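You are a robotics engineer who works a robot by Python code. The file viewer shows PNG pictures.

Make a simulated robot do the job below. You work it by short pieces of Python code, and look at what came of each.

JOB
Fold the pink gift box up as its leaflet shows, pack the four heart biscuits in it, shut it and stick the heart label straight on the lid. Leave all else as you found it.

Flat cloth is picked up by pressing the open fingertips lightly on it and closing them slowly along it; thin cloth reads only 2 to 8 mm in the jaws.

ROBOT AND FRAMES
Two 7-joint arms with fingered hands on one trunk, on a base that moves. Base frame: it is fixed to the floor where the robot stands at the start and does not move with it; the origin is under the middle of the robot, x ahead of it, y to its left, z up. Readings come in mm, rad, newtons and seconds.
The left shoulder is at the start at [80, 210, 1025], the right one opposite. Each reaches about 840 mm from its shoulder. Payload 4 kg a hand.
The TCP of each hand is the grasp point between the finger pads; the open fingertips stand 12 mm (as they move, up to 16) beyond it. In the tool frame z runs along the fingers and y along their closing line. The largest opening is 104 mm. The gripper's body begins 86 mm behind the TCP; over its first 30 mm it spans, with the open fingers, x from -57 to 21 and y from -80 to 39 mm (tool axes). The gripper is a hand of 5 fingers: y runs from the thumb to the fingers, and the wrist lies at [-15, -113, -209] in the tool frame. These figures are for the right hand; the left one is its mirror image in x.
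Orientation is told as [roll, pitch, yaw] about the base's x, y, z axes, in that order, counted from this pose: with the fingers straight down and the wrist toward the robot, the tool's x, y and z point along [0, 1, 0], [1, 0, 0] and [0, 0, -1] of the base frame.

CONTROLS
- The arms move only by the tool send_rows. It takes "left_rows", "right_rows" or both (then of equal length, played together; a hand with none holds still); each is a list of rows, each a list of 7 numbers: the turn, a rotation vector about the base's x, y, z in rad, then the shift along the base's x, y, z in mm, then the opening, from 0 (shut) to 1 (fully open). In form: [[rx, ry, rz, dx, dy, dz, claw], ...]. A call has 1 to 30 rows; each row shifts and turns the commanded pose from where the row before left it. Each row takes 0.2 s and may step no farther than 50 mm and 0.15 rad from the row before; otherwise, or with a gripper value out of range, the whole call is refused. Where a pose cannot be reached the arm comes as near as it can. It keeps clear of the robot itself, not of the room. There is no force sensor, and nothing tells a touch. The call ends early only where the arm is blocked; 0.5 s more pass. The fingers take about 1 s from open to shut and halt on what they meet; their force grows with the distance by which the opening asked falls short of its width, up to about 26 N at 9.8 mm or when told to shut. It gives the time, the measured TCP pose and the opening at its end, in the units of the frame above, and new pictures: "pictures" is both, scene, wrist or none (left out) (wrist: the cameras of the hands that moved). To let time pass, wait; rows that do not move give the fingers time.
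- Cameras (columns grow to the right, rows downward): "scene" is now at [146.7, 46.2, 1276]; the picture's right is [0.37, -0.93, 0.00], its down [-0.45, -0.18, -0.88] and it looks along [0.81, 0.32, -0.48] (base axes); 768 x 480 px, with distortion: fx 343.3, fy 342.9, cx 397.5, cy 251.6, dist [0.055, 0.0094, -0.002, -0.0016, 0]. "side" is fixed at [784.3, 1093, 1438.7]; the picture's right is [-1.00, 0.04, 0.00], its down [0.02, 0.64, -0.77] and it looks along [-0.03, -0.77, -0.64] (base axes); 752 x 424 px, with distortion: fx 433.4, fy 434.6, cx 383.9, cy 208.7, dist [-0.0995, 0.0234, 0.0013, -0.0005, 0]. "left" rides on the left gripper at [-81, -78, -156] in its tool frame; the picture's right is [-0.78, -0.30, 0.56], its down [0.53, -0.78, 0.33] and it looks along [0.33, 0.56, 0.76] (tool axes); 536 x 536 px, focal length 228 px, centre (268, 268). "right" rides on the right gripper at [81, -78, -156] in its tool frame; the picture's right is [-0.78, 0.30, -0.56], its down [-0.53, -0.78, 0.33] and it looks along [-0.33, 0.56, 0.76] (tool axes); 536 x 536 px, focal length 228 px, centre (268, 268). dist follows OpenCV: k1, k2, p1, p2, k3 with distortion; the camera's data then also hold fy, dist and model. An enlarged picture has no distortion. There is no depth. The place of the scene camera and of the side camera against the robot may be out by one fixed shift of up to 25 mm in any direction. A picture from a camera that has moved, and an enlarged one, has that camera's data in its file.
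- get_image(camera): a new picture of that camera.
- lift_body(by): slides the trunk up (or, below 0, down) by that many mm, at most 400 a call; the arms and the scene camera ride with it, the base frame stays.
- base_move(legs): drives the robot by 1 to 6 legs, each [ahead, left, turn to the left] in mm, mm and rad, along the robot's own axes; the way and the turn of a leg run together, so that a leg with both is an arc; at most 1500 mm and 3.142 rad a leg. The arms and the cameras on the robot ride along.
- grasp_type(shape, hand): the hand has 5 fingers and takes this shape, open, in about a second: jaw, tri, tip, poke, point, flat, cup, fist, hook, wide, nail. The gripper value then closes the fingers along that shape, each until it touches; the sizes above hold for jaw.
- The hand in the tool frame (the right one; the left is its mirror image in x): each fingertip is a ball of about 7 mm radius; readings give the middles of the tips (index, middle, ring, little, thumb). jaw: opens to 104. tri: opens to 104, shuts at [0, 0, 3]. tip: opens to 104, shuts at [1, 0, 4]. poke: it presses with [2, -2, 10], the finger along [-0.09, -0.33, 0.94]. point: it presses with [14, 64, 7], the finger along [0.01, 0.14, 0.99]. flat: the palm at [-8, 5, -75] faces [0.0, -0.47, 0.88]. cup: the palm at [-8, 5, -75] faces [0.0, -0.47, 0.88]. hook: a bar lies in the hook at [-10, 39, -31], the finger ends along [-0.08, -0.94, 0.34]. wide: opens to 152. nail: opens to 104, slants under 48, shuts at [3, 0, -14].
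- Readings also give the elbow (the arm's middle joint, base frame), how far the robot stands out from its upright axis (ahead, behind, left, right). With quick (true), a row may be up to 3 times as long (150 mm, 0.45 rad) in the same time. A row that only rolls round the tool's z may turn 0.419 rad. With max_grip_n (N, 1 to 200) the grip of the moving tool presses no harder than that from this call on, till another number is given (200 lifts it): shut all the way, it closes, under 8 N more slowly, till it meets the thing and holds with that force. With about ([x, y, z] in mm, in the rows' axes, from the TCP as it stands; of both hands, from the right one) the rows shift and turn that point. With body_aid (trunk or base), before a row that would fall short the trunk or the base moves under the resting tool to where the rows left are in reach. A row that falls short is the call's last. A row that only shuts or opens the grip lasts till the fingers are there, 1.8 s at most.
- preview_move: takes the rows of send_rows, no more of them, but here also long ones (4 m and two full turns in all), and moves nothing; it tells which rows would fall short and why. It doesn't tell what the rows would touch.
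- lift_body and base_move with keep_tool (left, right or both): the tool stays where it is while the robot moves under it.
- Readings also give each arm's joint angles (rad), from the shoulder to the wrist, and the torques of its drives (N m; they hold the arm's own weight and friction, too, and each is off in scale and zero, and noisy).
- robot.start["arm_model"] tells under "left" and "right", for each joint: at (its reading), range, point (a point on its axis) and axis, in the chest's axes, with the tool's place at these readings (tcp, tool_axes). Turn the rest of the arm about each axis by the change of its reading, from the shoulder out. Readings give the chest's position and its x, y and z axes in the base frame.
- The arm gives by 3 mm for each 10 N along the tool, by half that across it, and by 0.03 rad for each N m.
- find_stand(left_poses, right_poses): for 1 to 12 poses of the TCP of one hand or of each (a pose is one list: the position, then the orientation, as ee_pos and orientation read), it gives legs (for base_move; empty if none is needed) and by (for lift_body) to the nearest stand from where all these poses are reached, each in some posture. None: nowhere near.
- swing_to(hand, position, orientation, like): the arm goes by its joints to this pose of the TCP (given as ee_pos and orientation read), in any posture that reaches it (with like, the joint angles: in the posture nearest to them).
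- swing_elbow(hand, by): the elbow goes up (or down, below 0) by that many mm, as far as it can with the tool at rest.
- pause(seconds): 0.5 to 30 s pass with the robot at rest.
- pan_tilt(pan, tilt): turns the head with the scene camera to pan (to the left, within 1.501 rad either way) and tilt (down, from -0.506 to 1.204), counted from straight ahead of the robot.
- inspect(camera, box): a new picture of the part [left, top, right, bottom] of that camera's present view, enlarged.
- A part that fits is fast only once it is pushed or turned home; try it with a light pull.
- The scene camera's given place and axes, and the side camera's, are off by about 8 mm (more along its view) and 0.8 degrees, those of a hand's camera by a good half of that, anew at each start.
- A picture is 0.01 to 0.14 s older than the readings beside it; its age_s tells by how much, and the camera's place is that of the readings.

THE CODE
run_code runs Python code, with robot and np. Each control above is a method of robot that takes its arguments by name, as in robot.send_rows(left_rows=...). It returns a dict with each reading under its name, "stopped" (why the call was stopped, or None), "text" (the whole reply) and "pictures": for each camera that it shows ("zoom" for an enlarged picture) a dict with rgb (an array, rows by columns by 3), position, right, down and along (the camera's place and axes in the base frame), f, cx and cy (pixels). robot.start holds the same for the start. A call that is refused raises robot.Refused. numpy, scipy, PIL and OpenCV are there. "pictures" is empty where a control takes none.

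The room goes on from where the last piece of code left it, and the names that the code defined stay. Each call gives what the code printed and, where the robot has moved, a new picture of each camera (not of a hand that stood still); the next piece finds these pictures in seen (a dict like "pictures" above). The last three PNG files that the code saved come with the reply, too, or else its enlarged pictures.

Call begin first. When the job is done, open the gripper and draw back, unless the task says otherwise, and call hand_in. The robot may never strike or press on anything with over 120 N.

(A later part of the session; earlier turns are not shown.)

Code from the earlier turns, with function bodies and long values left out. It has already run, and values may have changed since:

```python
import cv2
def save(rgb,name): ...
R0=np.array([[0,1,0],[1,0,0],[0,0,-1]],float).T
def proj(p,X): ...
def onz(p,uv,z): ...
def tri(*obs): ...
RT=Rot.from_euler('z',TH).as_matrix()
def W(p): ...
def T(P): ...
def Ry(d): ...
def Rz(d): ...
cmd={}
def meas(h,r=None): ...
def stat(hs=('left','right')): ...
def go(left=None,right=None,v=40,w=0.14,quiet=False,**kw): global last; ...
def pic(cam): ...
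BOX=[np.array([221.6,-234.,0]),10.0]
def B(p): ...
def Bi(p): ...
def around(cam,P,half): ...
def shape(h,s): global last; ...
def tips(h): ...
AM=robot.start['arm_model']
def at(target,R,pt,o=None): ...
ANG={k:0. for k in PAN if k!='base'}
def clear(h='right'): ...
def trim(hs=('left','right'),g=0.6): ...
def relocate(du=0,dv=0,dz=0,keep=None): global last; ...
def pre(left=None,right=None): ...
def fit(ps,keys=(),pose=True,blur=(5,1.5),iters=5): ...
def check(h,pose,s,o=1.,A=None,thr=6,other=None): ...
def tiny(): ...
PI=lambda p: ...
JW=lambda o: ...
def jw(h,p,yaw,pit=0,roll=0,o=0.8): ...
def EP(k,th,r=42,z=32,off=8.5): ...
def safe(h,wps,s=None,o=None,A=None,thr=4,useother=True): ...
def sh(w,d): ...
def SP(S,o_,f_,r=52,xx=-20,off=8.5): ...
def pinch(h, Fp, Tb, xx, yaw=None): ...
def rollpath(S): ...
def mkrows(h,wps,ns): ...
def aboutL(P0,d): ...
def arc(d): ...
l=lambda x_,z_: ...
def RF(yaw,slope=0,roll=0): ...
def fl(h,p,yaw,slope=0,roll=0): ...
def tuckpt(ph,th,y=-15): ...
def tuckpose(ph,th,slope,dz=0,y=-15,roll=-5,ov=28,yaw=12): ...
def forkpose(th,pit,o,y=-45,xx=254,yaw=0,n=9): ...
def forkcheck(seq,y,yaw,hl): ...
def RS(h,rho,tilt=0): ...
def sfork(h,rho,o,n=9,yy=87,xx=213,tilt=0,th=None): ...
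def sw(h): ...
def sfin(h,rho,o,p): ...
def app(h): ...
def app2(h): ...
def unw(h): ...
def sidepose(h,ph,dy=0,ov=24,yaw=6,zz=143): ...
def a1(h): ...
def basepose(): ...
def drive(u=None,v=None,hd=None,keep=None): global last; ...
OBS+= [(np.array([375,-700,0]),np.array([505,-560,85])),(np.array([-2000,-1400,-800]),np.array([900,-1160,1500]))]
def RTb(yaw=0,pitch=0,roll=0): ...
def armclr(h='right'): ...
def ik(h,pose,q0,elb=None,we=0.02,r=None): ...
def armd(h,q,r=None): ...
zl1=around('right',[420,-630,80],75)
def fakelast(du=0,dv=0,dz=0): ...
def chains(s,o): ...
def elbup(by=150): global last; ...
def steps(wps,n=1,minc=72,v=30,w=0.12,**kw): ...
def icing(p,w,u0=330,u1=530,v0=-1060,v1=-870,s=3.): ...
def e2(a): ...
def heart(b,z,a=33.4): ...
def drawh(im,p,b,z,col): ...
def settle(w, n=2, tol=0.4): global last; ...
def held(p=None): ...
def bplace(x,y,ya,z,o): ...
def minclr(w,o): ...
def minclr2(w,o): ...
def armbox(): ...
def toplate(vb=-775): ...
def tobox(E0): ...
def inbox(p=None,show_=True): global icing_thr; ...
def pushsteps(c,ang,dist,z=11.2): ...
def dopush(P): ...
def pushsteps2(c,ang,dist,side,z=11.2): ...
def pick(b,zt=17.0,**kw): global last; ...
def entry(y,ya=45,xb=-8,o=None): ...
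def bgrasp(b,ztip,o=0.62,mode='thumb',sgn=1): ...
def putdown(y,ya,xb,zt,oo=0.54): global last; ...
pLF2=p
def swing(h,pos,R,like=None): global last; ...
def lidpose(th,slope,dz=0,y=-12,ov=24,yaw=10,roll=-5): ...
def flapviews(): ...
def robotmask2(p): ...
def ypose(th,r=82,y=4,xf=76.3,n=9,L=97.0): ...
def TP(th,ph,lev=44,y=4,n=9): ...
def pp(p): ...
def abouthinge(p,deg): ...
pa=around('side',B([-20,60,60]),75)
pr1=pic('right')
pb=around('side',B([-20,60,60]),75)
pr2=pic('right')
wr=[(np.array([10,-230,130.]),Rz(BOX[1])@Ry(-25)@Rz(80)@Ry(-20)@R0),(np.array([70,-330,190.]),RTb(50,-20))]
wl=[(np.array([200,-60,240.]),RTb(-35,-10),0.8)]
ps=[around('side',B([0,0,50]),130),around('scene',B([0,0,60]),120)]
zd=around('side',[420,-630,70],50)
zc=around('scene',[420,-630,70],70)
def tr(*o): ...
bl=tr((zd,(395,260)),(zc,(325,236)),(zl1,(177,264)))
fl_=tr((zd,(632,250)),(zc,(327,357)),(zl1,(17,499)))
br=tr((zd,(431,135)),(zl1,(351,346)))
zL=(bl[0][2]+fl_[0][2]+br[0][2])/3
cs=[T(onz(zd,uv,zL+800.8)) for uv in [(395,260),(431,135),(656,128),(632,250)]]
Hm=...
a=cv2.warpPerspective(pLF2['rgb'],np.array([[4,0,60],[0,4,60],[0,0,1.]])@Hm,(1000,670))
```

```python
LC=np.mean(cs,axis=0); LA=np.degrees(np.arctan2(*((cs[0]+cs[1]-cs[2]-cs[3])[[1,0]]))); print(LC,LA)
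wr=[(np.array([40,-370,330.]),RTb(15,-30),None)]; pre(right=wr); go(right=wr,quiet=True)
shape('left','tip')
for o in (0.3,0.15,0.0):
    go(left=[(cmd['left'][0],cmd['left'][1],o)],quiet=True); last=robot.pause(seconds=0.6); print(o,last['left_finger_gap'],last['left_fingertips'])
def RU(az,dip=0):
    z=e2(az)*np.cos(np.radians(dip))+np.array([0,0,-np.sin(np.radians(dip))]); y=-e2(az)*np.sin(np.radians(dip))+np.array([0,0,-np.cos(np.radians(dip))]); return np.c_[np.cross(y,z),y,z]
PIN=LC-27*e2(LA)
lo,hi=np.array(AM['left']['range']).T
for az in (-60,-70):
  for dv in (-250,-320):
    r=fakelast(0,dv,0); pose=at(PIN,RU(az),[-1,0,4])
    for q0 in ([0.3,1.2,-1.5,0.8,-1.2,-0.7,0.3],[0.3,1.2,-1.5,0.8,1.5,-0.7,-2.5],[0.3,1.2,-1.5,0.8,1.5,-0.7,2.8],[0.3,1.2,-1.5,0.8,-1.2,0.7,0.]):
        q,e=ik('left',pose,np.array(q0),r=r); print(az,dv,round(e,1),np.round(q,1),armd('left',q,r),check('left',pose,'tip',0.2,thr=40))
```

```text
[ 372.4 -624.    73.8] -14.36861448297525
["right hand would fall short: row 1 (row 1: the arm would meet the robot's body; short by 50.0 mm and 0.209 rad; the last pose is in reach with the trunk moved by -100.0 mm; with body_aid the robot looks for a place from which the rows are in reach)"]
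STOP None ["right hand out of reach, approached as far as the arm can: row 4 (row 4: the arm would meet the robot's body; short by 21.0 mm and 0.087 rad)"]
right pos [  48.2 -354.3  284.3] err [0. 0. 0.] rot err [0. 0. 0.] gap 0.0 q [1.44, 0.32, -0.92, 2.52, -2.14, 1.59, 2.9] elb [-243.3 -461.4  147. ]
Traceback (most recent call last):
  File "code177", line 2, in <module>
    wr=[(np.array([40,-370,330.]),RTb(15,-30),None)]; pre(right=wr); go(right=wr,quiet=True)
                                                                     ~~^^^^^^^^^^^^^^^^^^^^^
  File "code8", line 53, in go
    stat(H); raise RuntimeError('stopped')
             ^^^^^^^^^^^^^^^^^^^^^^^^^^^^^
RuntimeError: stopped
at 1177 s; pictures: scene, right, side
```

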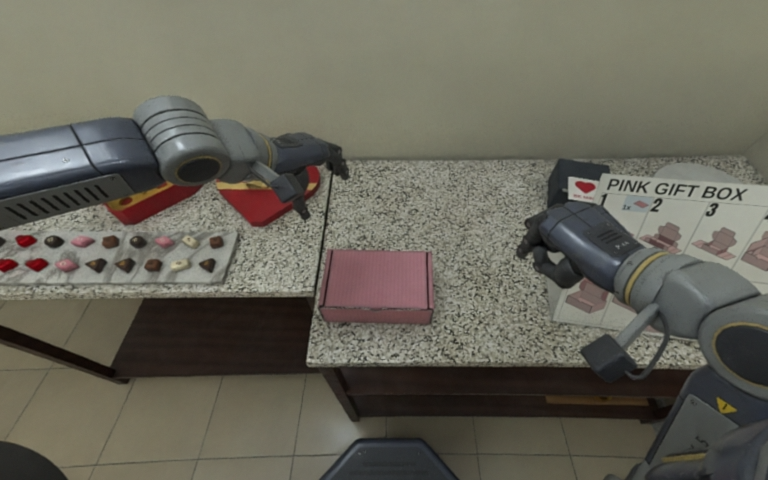

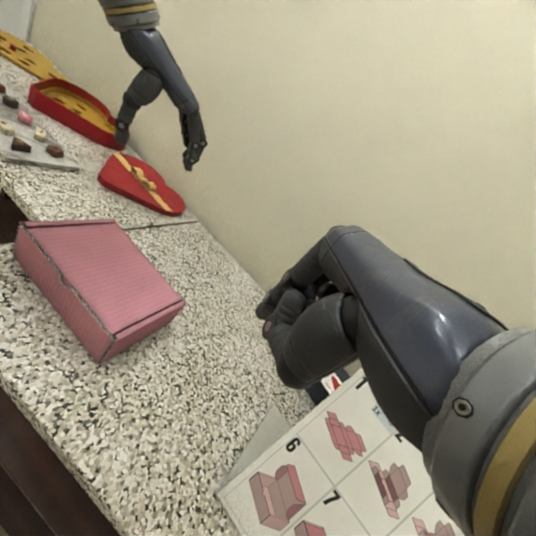

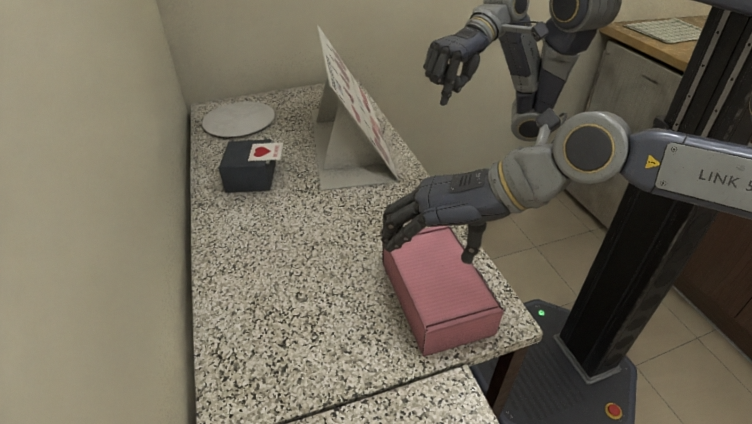

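```python
shape('left','tip')
for o in (0.3,0.15,0.0):
    go(left=[(cmd['left'][0],cmd['left'][1],o)],quiet=True); last=robot.pause(seconds=0.6); print(o,last['left_finger_gap'],last['left_fingertips'])
def RU(az,dip=0):
    z=e2(az)*np.cos(np.radians(dip))+np.array([0,0,-np.sin(np.radians(dip))]); y=-e2(az)*np.sin(np.radians(dip))+np.array([0,0,-np.cos(np.radians(dip))]); return np.c_[np.cross(y,z),y,z]
PIN=LC-27*e2(LA); print(AM['left']['range'])
for az in (-60,-72):
  for dv in (-280,):
    r=fakelast(0,dv,0); pose=at(PIN,RU(az),[-1,0,4])
    for q0 in ([0.3,1.2,-1.5,0.8,-1.2,-0.7,0.3],[0.3,1.2,-1.5,0.8,1.5,-0.7,-2.5],[0.3,1.2,-1.5,0.8,1.5,-0.7,2.8],[0.3,1.2,-1.5,0.8,-1.2,0.7,0.]):
        q,e=ik('left',pose,np.array(q0),r=r); print(az,dv,round(e,1),np.round(q,1),armd('left',q,r),check('left',pose,'tip',0.2,thr=40))
```

```text
0.3 30.8 [[-0.6, 22.2, 4.3], [9.0, -3.1, -46.9], [25.1, -7.4, -54.8], [35.2, -8.1, -62.0], [0.7, -22.5, 2.7]]
0.15 14.8 [[0.4, 14.1, 4.0], [9.2, -4.0, -48.3], [25.0, -7.0, -56.0], [35.9, -7.9, -61.6], [-0.4, -15.8, 3.2]]
0.0 0.1 [[-1.8, 1.9, 3.4], [8.2, -4.2, -53.4], [25.1, -6.5, -60.6], [36.4, -8.7, -66.9], [2.0, -5.6, 1.3]]
[[-1.8675, 1.8675], [-1.15192, 2.16421], [-2.56563, 2.56563], [0.03491, 2.56563], [-2.86234, 2.86234], [-2.00713, 2.00713], [-3.00197, 3.00197]]
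-60 -280 0.0 [-0.1  1.1 -1.4  0.5 -1.2  0.4 -1. ] (81, 668, array([  16., -251.,  289.])) m0-table:30 i0-table:31 m1-table:31 i2-things:13 i3-things:13 t3-things:14 wrist-LEAFLET:19 cuff-LEAFLET:33
-60 -280 0.0 [-0.3  1.3 -2.5  0.5  0.7  0.4 -1.7] (81, 668, array([  43., -300.,  380.])) m0-table:30 i0-table:31 m1-table:31 i2-things:13 i3-things:13 t3-things:14 wrist-LEAFLET:19 cuff-LEAFLET:33
-60 -280 0.0 [-0.1  1.  -1.2  0.5  1.7 -0.5  2.2] (81, 668, array([   6., -254.,  272.])) m0-table:30 i0-table:31 m1-table:31 i2-things:13 i3-things:13 t3-things:14 wrist-LEAFLET:19 cuff-LEAFLET:33
-60 -280 0.0 [-0.1  1.1 -1.4  0.5 -1.2  0.4 -1. ] (81, 668, array([  13., -251.,  283.])) m0-table:30 i0-table:31 m1-table:31 i2-things:13 i3-things:13 t3-things:14 wrist-LEAFLET:19 cuff-LEAFLET:33
-72 -280 0.0 [-0.3  1.1 -1.2  0.1 -0.9  0.8 -1.5] (116, 684, array([  16., -294.,  299.])) m0-table:30 i0-table:31 m1-table:31 i2-things:10 i3-things:11 t3-things:13
-72 -280 0.0 [-0.3  1.2 -2.5  0.1  0.5  0.8 -1.6] (116, 684, array([  29., -313.,  340.])) m0-table:30 i0-table:31 m1-table:31 i2-things:10 i3-things:11 t3-things:13
-72 -280 0.0 [-0.3  1.1 -1.   0.1  2.  -0.8  1.6] (116, 684, array([  12., -296.,  292.])) m0-table:30 i0-table:31 m1-table:31 i2-things:10 i3-things:11 t3-things:13
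-72 -280 0.0 [-0.3  1.1 -1.2  0.1 -1.   0.8 -1.5] (116, 684, array([  15., -294.,  298.])) m0-table:30 i0-table:31 m1-table:31 i2-things:10 i3-things:11 t3-things:13
at 1184 s; pictures: scene, left, side
```

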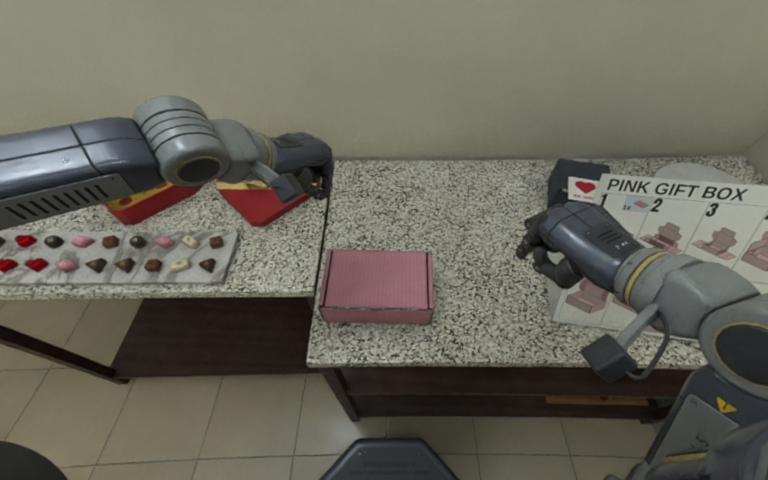

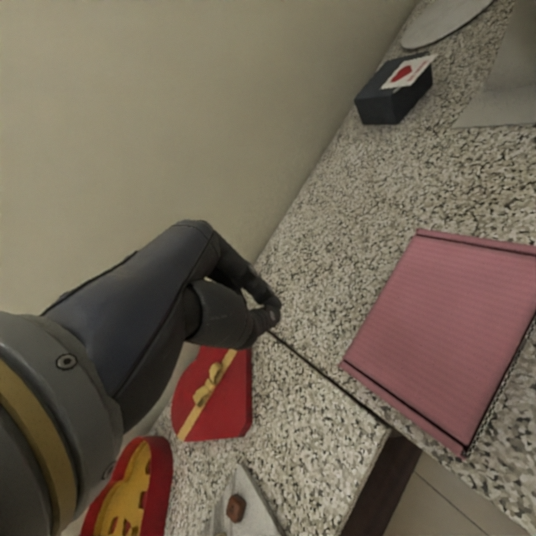

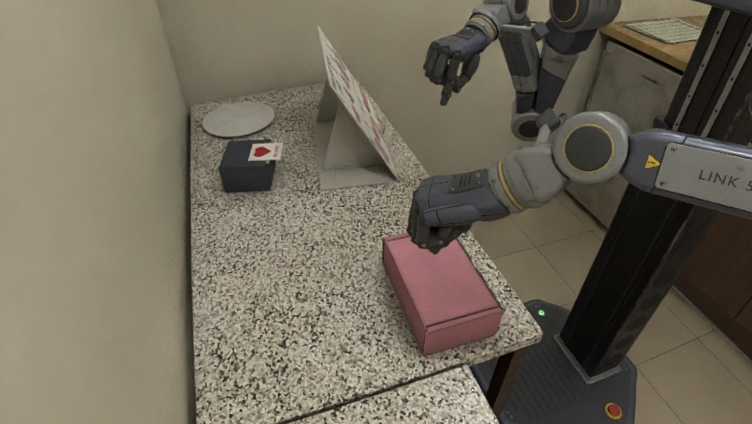

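```python
go(left=[(cmd['left'][0]+[0,0,70],cmd['left'][1],0.3)],quiet=True)
drive(-640,-170); relocate(dz=100)
pose=(np.array([-130,-420,400.]),RTb(10,-30)); q,e=ik('right',pose,np.array([1.3,0.9,-1.3,2.2,0.7,-1.1,0.1])); print(q,e)
swing('right',*pose,like=q)
pose=(np.array([-60,-130,330.]),RU(-70)); q,e=ik('left',pose,np.array([0.3,1.2,-1.4,1.2,-1.0,0.7,-1.4])); print(q,e)
swing('left',*pose,like=q); stat()
```

```text
base [-641.2 -168.1    0.3] z 438 t 1187.3
chest [-641.1 -167.2  537.2] [-71.9, 328.1, 0.297]
[ 1.3  0.9 -1.2  2.1  0.7 -1.1  0.3] 0.0003940312808151331
None [-129. -421.  400.] [ 1.3  0.8 -1.1  2.1  0.7 -1.1  0.2]
[ 0.8  1.4 -1.7  1.4 -1.   0.7 -0.9] 0.002114937579561686
solution.py:74: UserWarning: Gimbal lock detected. Setting third angle to zero since it is not possible to uniquely determine all angles.
None [ -58. -130.  329.] [ 0.8  1.4 -1.7  1.4 -1.1  0.7 -0.9]
left pos [ -58.2 -129.5  329.4] err [0. 0. 0.] rot err [0. 0. 0.] gap 33.3 q [0.77, 1.38, -1.68, 1.43, -1.06, 0.71, -0.91] elb [-371.7  263.5  479.6]
right pos [-129.3 -420.8  399.5] err [ 0.2  0.3 -0.2] rot err [ 0.1  0.2 -0.1] gap 0.0 q [1.3, 0.81, -1.12, 2.15, 0.72, -1.13, 0.25] elb [-522.4 -584.3  322.5]
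at 1198 s; pictures: scene, right, left, side
```

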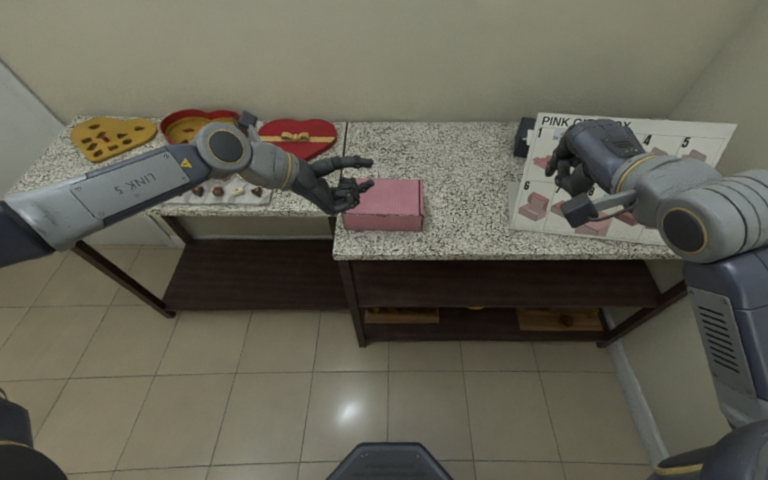

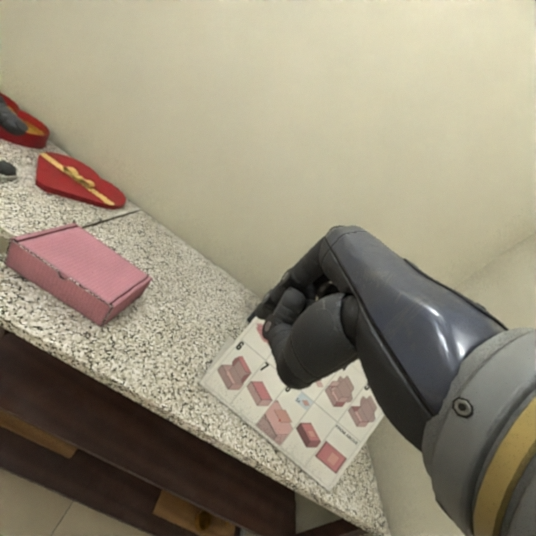

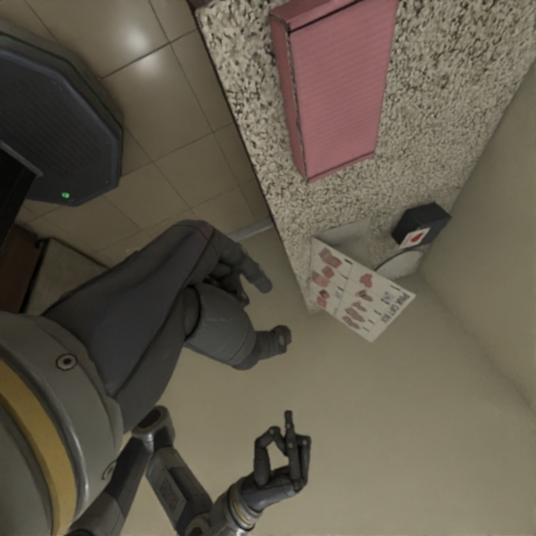

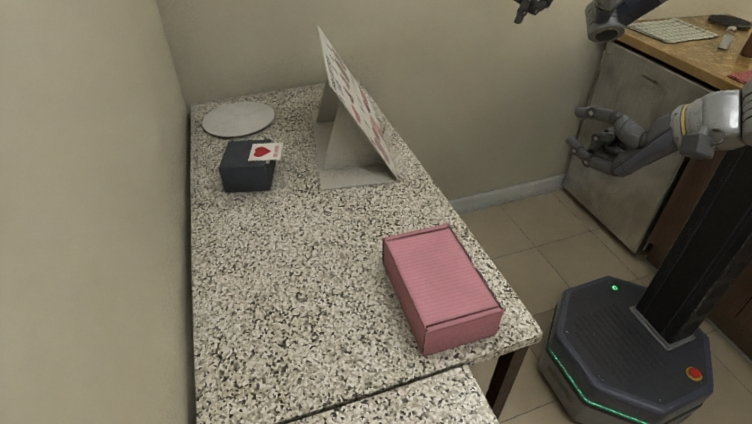

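```python
wl=[(np.array([-50,10,330.]),RU(-70),0.3)]; wr=[(np.array([-150,-430,510.]),RTb(10,-50),None)]
pre(left=wl,right=wr); go(left=wl,right=wr,quiet=True)
drive(-420,-500); drive(-327,-500); relocate(dz=-110); stat(); print(clear('left'),clear('right'))
OBS[4]=(np.array([395,-700,0]),np.array([490,-575,62]))
TPL=np.array([0,-1.,3.3])
def lp(p,az=-70,dip=0,o=0.3): return at(p,RU(az,dip),TPL,o)
wl=[lp(PIN-150*e2(-70)+[0,0,70]),lp(PIN-80*e2(-70)-22*e2(LA)+[0,0,10])]
safe('left',wl); pre(left=wl+[lp(PIN-25*e2(LA)),lp(PIN)])
```

```text
['every row is in reach']
base [-420.5 -496.8    0.1] z 538 t 1202.5
base [-332.9 -496.     0.2] z 538 t 1204.3
chest [-327.  -498.6  428.5] [317.2, 102.3, 0.294]
left pos [ 263.3 -323.7  223.2] err [0. 0. 0.] rot err [0. 0. 0.] gap 33.3 q [0.99, 1.33, -1.57, 1.24, -0.94, 1.04, -1.25] elb [-106.   -33.9  358.1]
right pos [ 162.1 -761.8  402. ] err [0. 0. 0.] rot err [0. 0. 0.] gap 0.0 q [1.37, 0.81, -0.95, 2.29, 0.79, -0.97, 0.25] elb [-224.3 -919.6  212.9]
204 143
safe left []
['every row is in reach']
at 1206 s; pictures: scene, right, left, side
```

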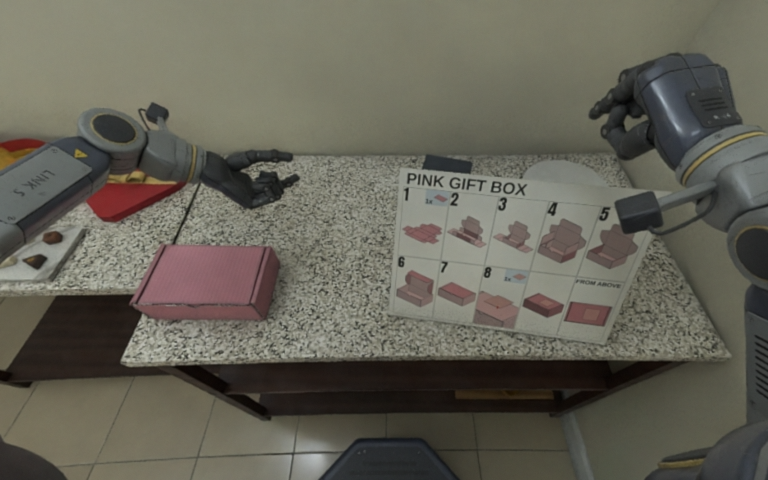

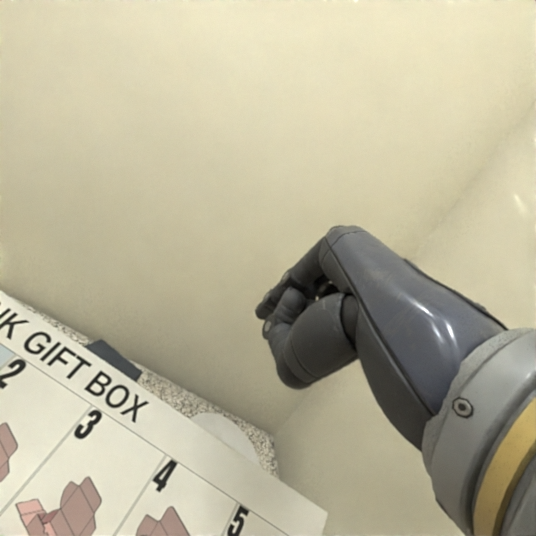

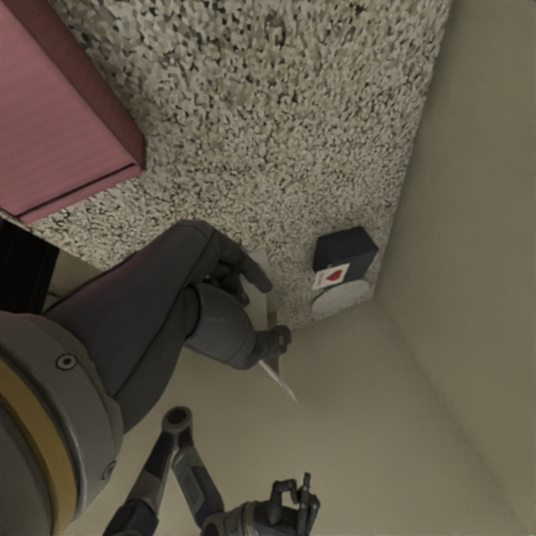

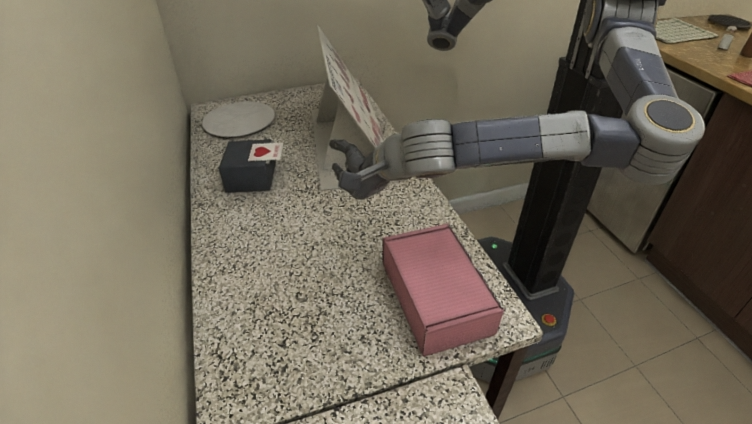

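```python
go(left=[lp(PIN-150*e2(-70)+[0,0,60])],quiet=True); print(clear('left'))
go(left=[lp(PIN-90*e2(-70)+[0,0,5])],v=25,quiet=True); print(clear('left')); trim(['left'])
go(left=[lp(PIN-48*e2(-70))],v=15); print(clear('left')); trim(['left']); print(tips('left')[[0,4]])
zh=around('left',LC,70); save(zh['rgb'],'a.png'); zs=around('side',[370,-600,74],55); save(zs['rgb'],'b.png')
im=zh['rgb'].copy(); cv2.polylines(im,[np.round([np.ravel(proj(zh,W(c))) for c in cs]).astype(np.int32)],True,(0,255,0),1); save(cv2.resize(im,None,fx=1.5,fy=1.5),'a.png')
```

```text
128
132
left pos [ 331.5 -568.4   70.7] err [ 2.7  0.7 -2.1] rot err [ 0.1  0.1 -0.1] gap 33.3 q [0.18, 1.07, -1.49, 0.64, -0.97, 0.69, -1.33] elb [   1.3 -222.4  282.3]
125
[[ 332.4 -572.9   47.9]
 [ 332.  -571.1   94.8]]
at 1210 s; pictures: scene, left, side, b.png, a.png
```

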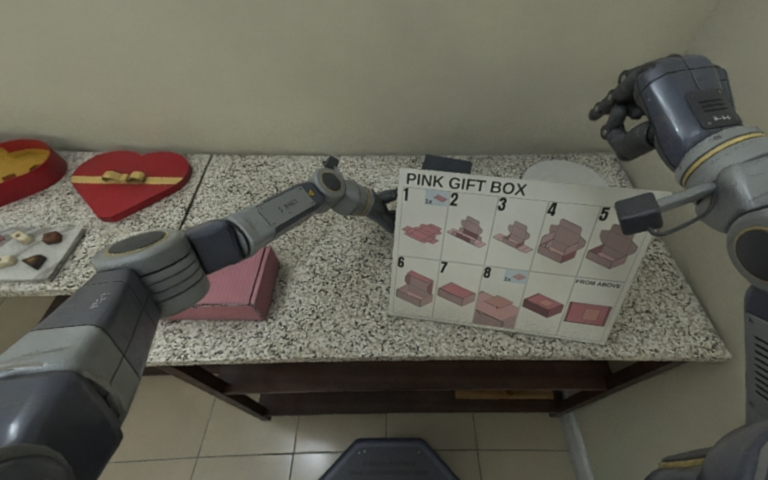

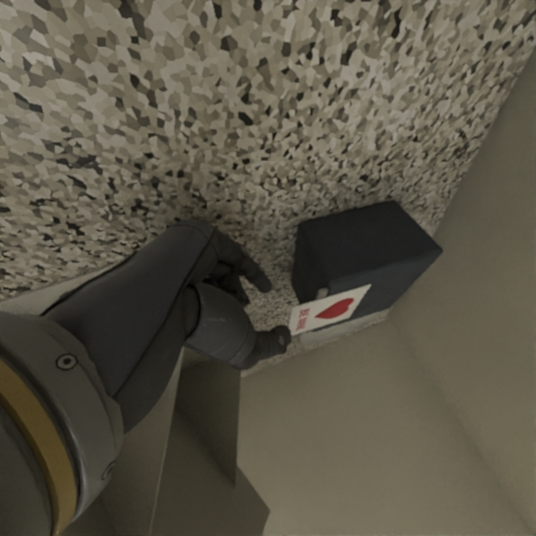

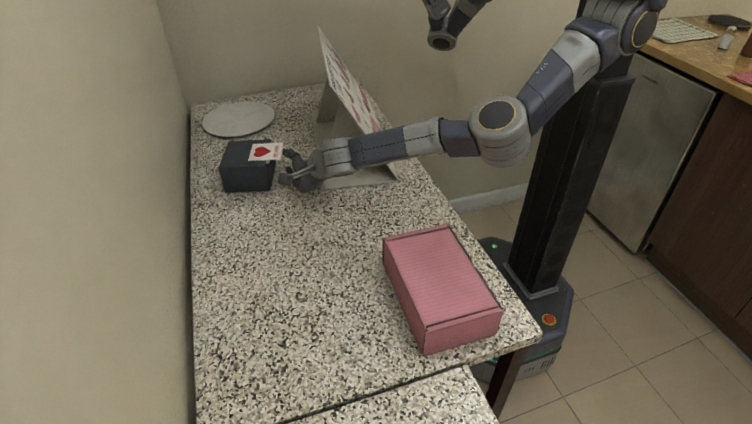

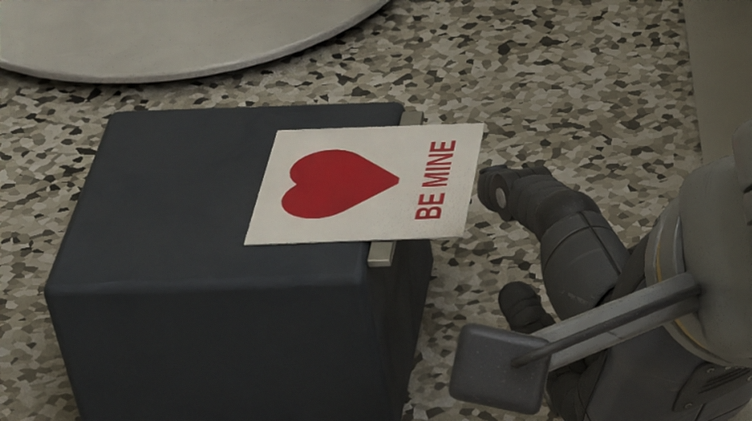

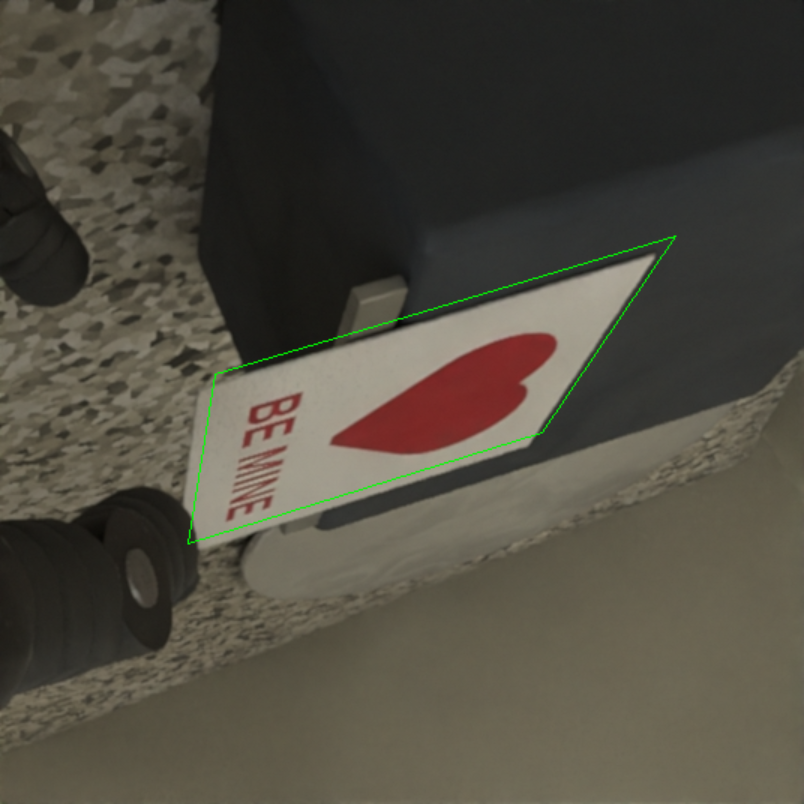

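```python
import inspect as _i
zh=around('left',LC,90); zc=around('scene',LC,60); zs=around('side',LC,45)
def ov(p,pts,col=(0,255,0)):
    im=np.ascontiguousarray(p['rgb']).copy()
    q=np.array([proj(p,W(c))[0] for c in pts])
    for a in q: cv2.circle(im,(int(round(a[0])),int(round(a[1]))),3,col,1)
    print(np.round(q,1).tolist())
    return im
print(cs)
save(ov(zh,cs),'a.png'); save(ov(zc,cs),'b.png'); save(ov(zs,cs),'c.png')
stat(['left']); print(tips('left'))
```

```text
[array([ 418.7, -596.1,   73.8]), array([ 399.9, -670.8,   73.8]), array([ 326.1, -651.2,   73.8]), array([ 345. , -577.9,   73.8])]
[[409.4, 181.7], [340.0, 283.9], [156.7, 341.2], [171.1, 253.1]]
[[305.7, 154.3], [506.2, 189.6], [472.5, 334.4], [265.6, 295.0]]
[[231.0, 295.9], [271.4, 155.6], [523.8, 147.8], [496.9, 284.7]]
left pos [ 331.5 -568.4   70.7] err [ 1.1  0.3 -0.8] rot err [ 0.1  0.1 -0.1] gap 33.3 q [0.18, 1.07, -1.49, 0.64, -0.97, 0.69, -1.33] elb [   1.3 -222.4  282.3]
[[ 332.4 -572.9   47.9]
 [ 307.4 -526.9   74.7]
 [ 290.4 -524.5   78.2]
 [ 276.2 -522.6   78.2]
 [ 332.  -571.1   94.8]]
at 1210 s; pictures: a.png, b.png, c.png
```

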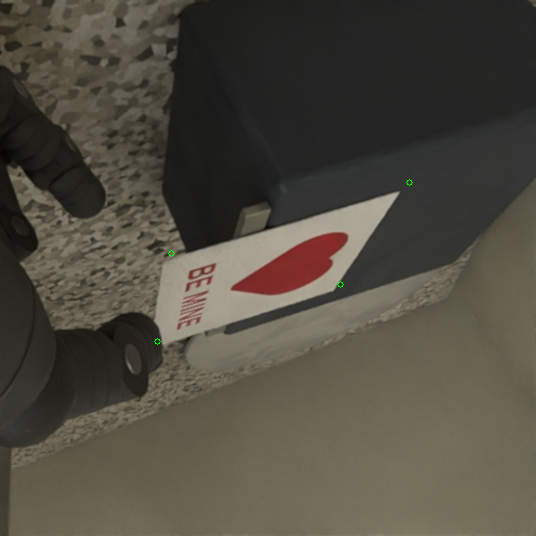

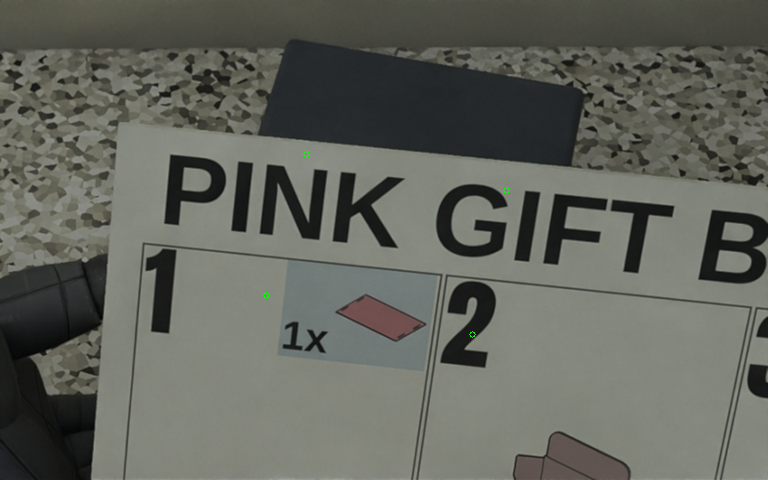

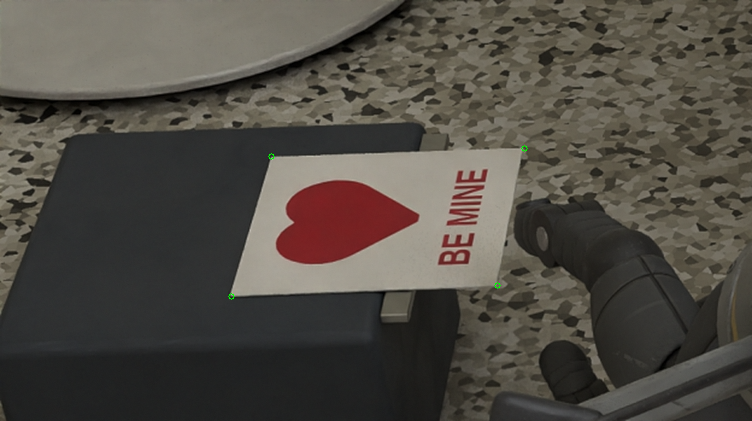

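```python
for n,a,b in [('BL',(400,192),(231,296)),('BR',(335,291),(271,157)),('FL',(163,261),(497,286))]:
    print(n,tr((zh,a),(zs,b)))
print(T(zh['position']))
# with hand cam only: size constraint
from scipy.optimize import least_squares
def lab(x):
    c=np.array(x[:3]); a=x[3]; eb=e2(a); el=e2(a+90)
    return [c+38*eb+38*el,c+38*eb-38*el,c-38*eb-38*el,c-38*eb+38*el]
def res(x):
    L=lab(x); return np.concatenate([proj(zh,W(L[i]))[0]-np.array(uv) for i,uv in [(0,(400,192)),(1,(335,291)),(3,(163,261))]])
r=least_squares(res,[372,-624,74,-14]); print(r.x,r.fun)
print([np.round(proj(zh,W(t))[0],1) for t in tips('left')],[np.round(proj(zs,W(t))[0],1) for t in tips('left')])
```

```text
BL (array([ 417.7, -601.3,   72.3]), [1.8, 1.8])
BR (array([ 398.5, -670.2,   74.8]), [1.9, 1.9])
FL (array([ 343.8, -571.3,   77.7]), [1.5, 1.5])
[ 348.5 -397.   148.7]
[ 369.4 -626.    74.7  -14.2] [ 0.6 -0.6 -1.2 -1.1  0.3  1.3]
[array([ 98.5, 187.6]), array([-21.3, 239.3]), array([-93.2, 278.4]), array([-156.2,  300.1]), array([149.1, 333.2])] [array([555.6, 359.9]), array([657.1, 354.3]), array([717.2, 337.8]), array([768.2, 332.4]), array([535.1, 227.8])]
at 1210 s; pictures: none, as the robot has not moved
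```

```python
go(left=[lp(PIN-24*e2(-70)),lp(PIN)],v=12)
print('aim',lp(PIN)[0]); print(tips('left')[[0,4]], clear('left'))
zh=around('left',PIN,60); zs=around('side',PIN,35)
save(ov(zh,cs+[PIN]),'a.png'); save(ov(zs,cs+[PIN]),'c.png')
```

```text
left pos [ 343.2 -615.9   72.9] err [-1.9 -1.7  0.1] rot err [0.1 0.2 0.1] gap 33.3 q [-0.02, 1.1, -1.42, 0.44, -0.92, 0.7, -1.37] elb [  13.5 -275.1  289.8]
aim [ 345.1 -614.2   72.8]
[[ 344.2 -620.4   50.1]
 [ 343.9 -618.6   97. ]] 108
[[646.1, 59.4], [545.1, 262.4], [222.1, 358.8], [202.9, 183.2], [271.1, 269.0]]
[[66.4, 320.2], [119.2, 137.1], [448.7, 126.9], [413.6, 305.6], [382.7, 215.5]]
at 1212 s; pictures: scene, left, side, a.png, c.png
```

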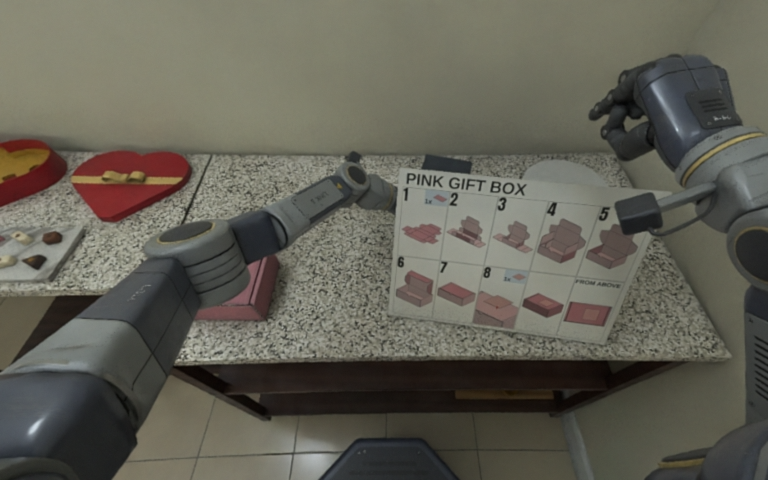

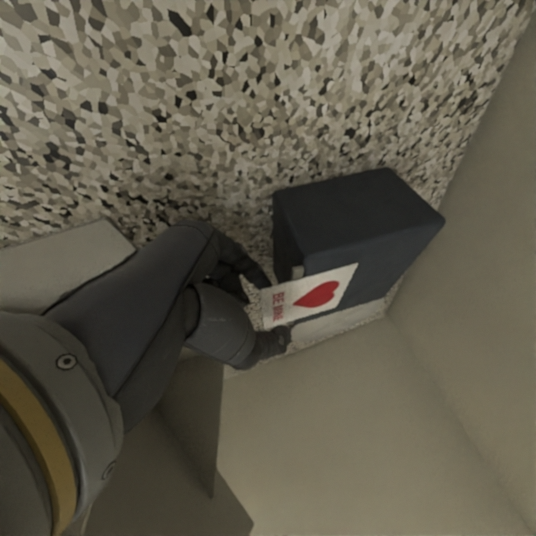

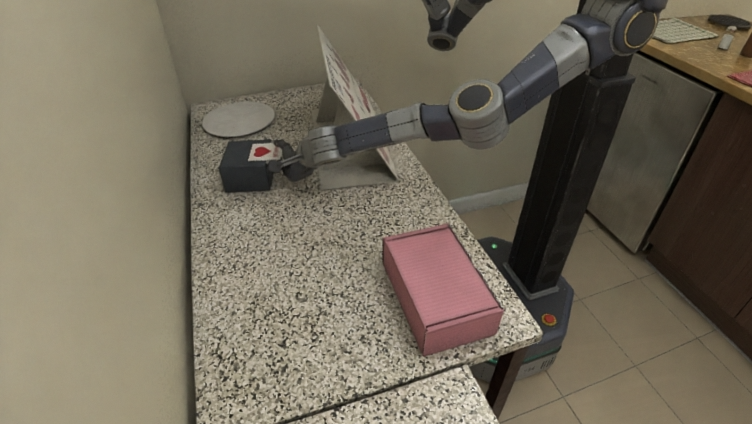

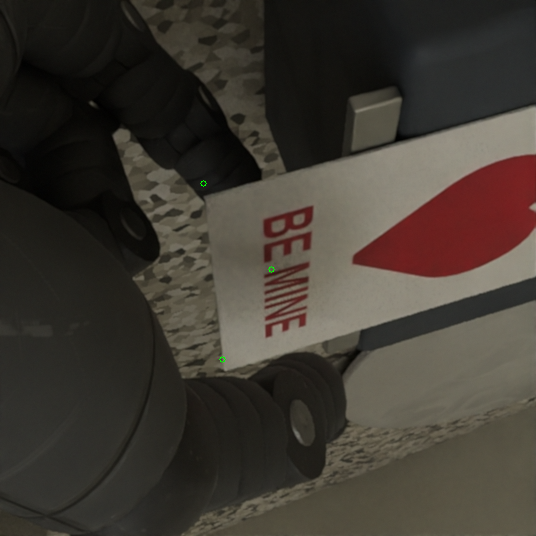

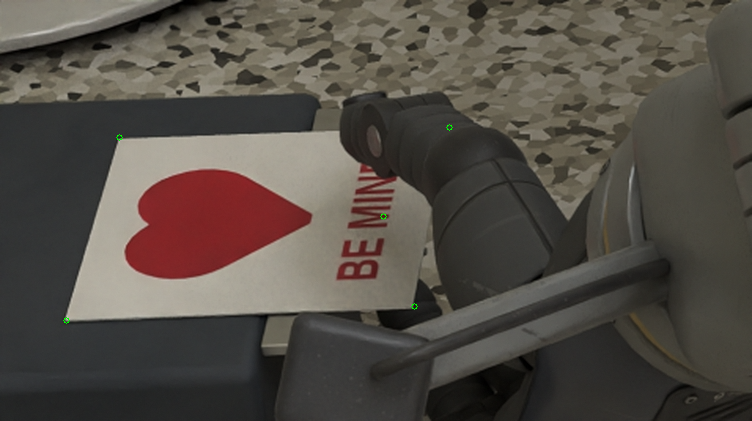

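```python
def nudge(h,w,n=2,tol=0.5,g=0.8):
    global last
    for _ in range(n):
        p,R=meas(h); e=w[0]-p
        if np.abs(e).max()<tol: break
        last=robot.send_rows(**{h+'_rows':[[0,0,0,*(RT@e*g).tolist(),cmd[h][2]]]})
    cmd[h][0]=np.array(w[0],float)
    print('at',np.round(meas(h)[0]-w[0],1))
w_=lp(PIN+np.array([0,0,0.3]),o=0.09)
go(left=[w_],v=5); nudge('left',w_)
print(tips('left')[[0,4]])
zh=around('left',PIN,40); zs=around('side',PIN,30)
save(ov(zh,cs+[PIN]),'a.png'); save(ov(zs,cs+[PIN]),'c.png')
```

```text
left pos [ 343.4 -616.    73.4] err [-1.8 -1.8  0.3] rot err [ 0.   0.1 -0.1] gap 9.7 q [-0.02, 1.1, -1.42, 0.44, -0.92, 0.7, -1.37] elb [  14.  -276.3  286.9]
at [1.  0.4 0.6]
[[ 348.5 -617.4   61.8]
 [ 347.1 -616.4   86.2]]
[[831.1, -42.3], [675.4, 263.7], [192.7, 408.8], [169.8, 144.0], [268.1, 273.4]]
[[18.8, 343.0], [79.6, 132.1], [459.2, 120.2], [418.7, 326.1], [383.1, 222.4]]
at 1215 s; pictures: scene, left, side, a.png, c.png
```

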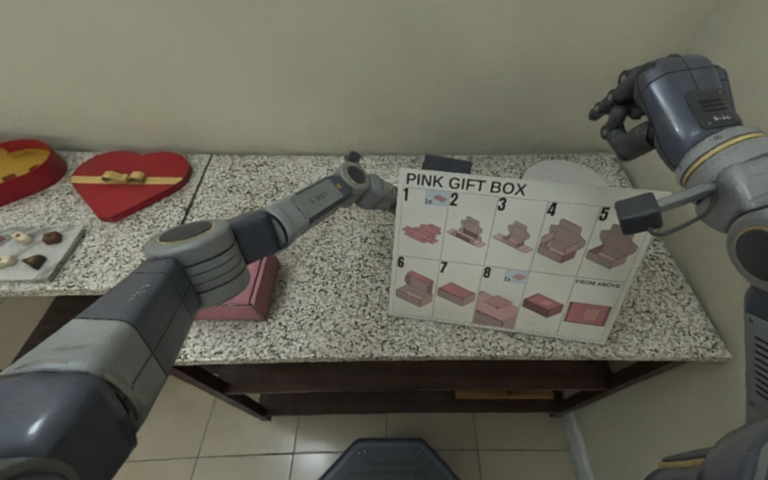

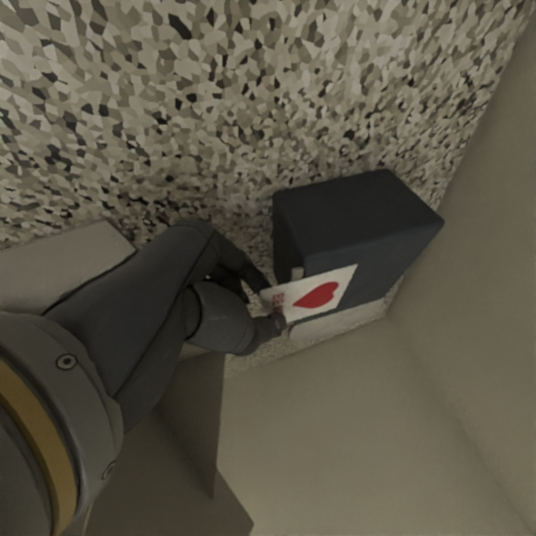

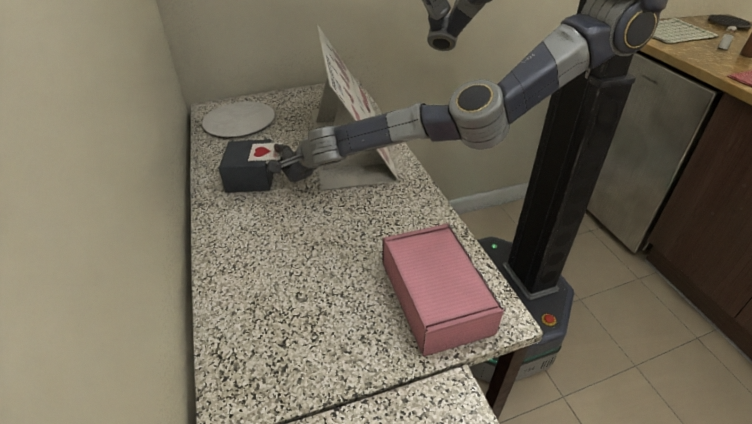

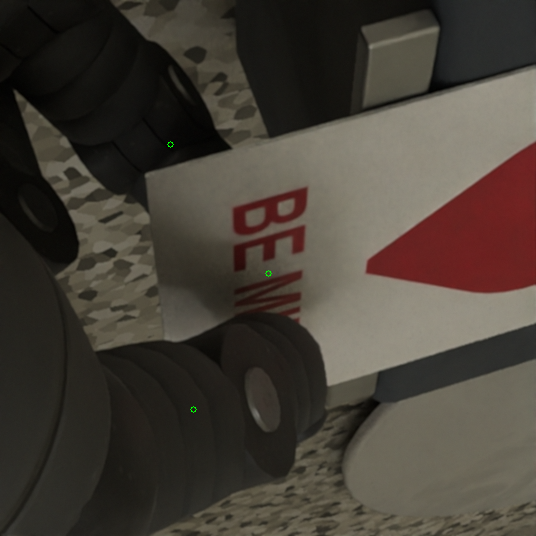

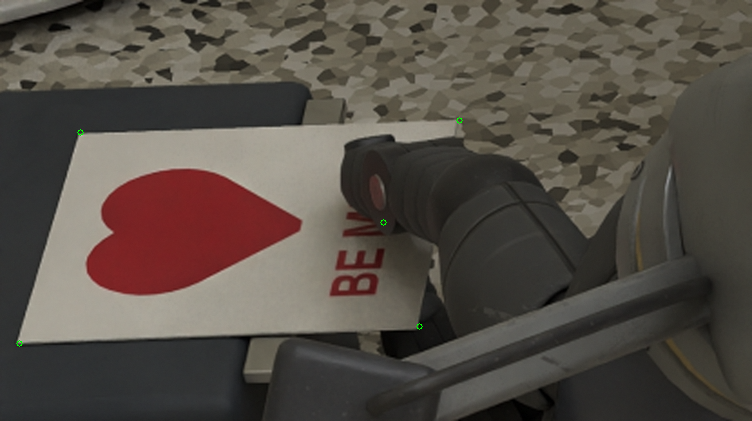

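```python
last=robot.send_rows(left_rows=[[0,0,0,0,0,0,0.04],[0,0,0,0,0,0,0.0],[0,0,0,0,0,0,0.0],[0,0,0,0,0,0,0.0]],max_grip_n=12); cmd['left'][2]=0.0
print(last['text'][:600]); stat(['left']); print(tips('left')[[0,4]], last['left_fingertips'])
zh=around('left',LC,70); zs=around('side',PIN,30)
save(ov(zh,cs+[PIN]),'a.png'); save(ov(zs,cs+[PIN]),'c.png')
```

```text
t: 1217.0
left_ee_pos: [1000.5, 183.3, 874.8]
left_orientation: [0.903, 1.568, 3.112]
left_finger_gap: 5.1
left_shape: tip
left_fingertips: [[-2.0, 4.1, 2.3], [8.0, -2.8, -57.8], [23.9, -6.4, -63.7], [36.0, -6.0, -70.4], [0.0, -6.8, 2.1]]
left_joint angles: [-0.021, 1.096, -1.415, 0.436, -0.923, 0.7, -1.37]
left_joint torques: [0.02, 15.74, 0.93, 1.3, 0.24, 0.01, 0.1]
left_elbow: [587.3, 415.3, 1086.9]
right_ee_pos: [868.2, -12.3, 1201.3]
right_orientation: [-0.004, -0.872, 0.454]
right_finger_gap: 0.0
right_shape: poke
right_fingertips: [[2.8, -0.4, 3.4], [-8.5, -4.5, -47.2], [-24.6, -7.1, -5
left pos [ 344.7 -614.4   74. ] err [-0.4 -0.2  0.9] rot err [ 0.1  0.2 -0.1] gap 5.1 q [-0.02, 1.1, -1.42, 0.44, -0.92, 0.7, -1.37] elb [  15.4 -273.6  286.1]
[[ 347.4 -615.9   69.9]
 [ 345.4 -616.4   80.8]] [[-2.0, 4.1, 2.3], [8.0, -2.8, -57.8], [23.9, -6.4, -63.7], [36.0, -6.0, -70.4], [0.0, -6.8, 2.1]]
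[[474.9, 124.3], [387.7, 298.1], [111.9, 380.8], [97.2, 230.3], [154.3, 303.8]]
[[18.8, 343.0], [79.6, 132.1], [459.2, 120.2], [418.7, 326.1], [383.1, 222.4]]
at 1217 s; pictures: scene, left, side, a.png, c.png
```

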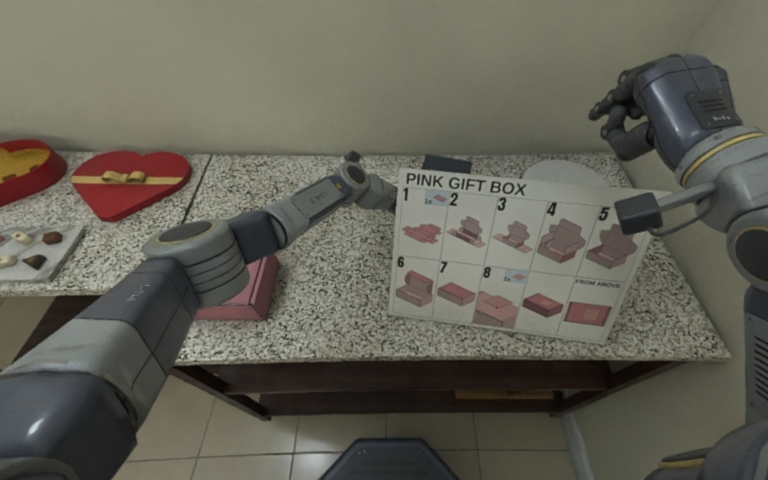

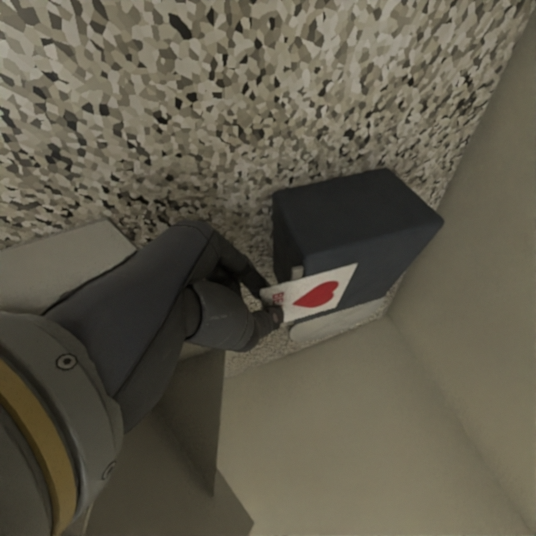

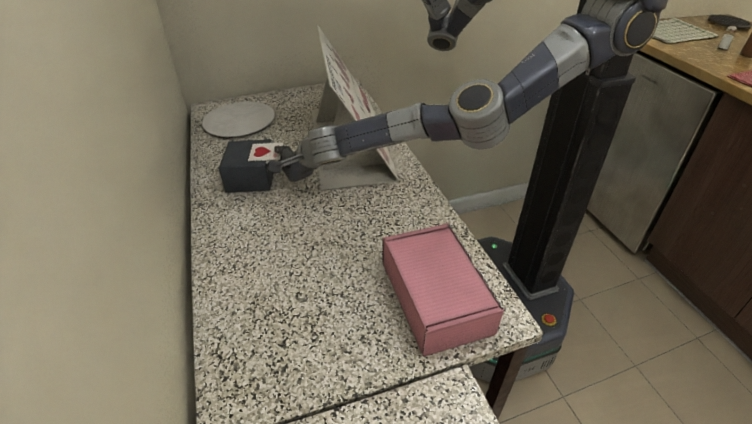

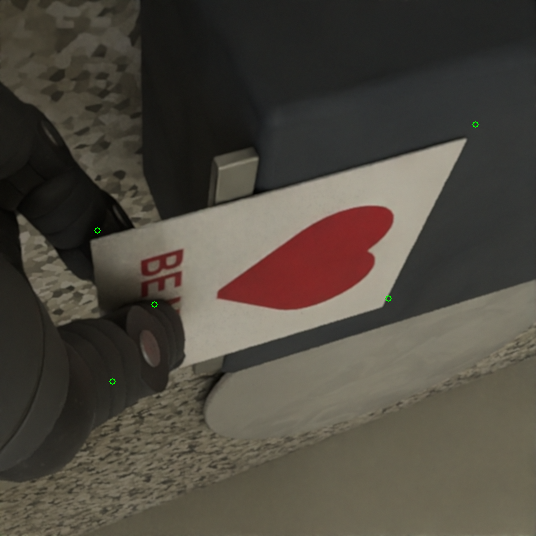

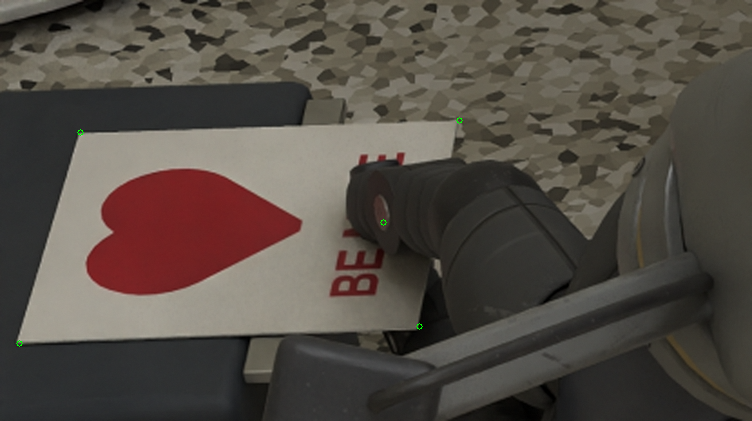

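```python
G0=meas('left'); 
go(left=[lp(PIN+np.array([0,0,6.])-3*e2(LA),o=0)],v=1.5)
print(last['left_fingertips'][0],last['left_fingertips'][4],last['left_joint torques'])
zh=around('left',LC,70); zs=around('side',LC,40)
save(ov(zh,cs+[PIN]),'a.png'); save(ov(zs,cs+[PIN]),'c.png')
```

```text
left pos [ 342.8 -613.    79.9] err [0.6 0.4 1.1] rot err [ 0.   0.  -0.2] gap 5.0 q [0.01, 1.1, -1.44, 0.49, -0.94, 0.69, -1.33] elb [  16.6 -264.2  294.3]
[-2.0, 4.1, 2.3] [-0.1, -6.1, 2.0] [-0.53, 17.22, 1.49, 1.95, 0.5, -0.11, 0.08]
[[470.4, 122.6], [388.1, 300.3], [118.2, 380.0], [103.7, 223.7], [159.4, 300.8]]
[[210.7, 307.1], [256.5, 147.9], [542.8, 139.0], [512.3, 294.3], [485.5, 216.1]]
at 1218 s; pictures: scene, left, side, a.png, c.png
```

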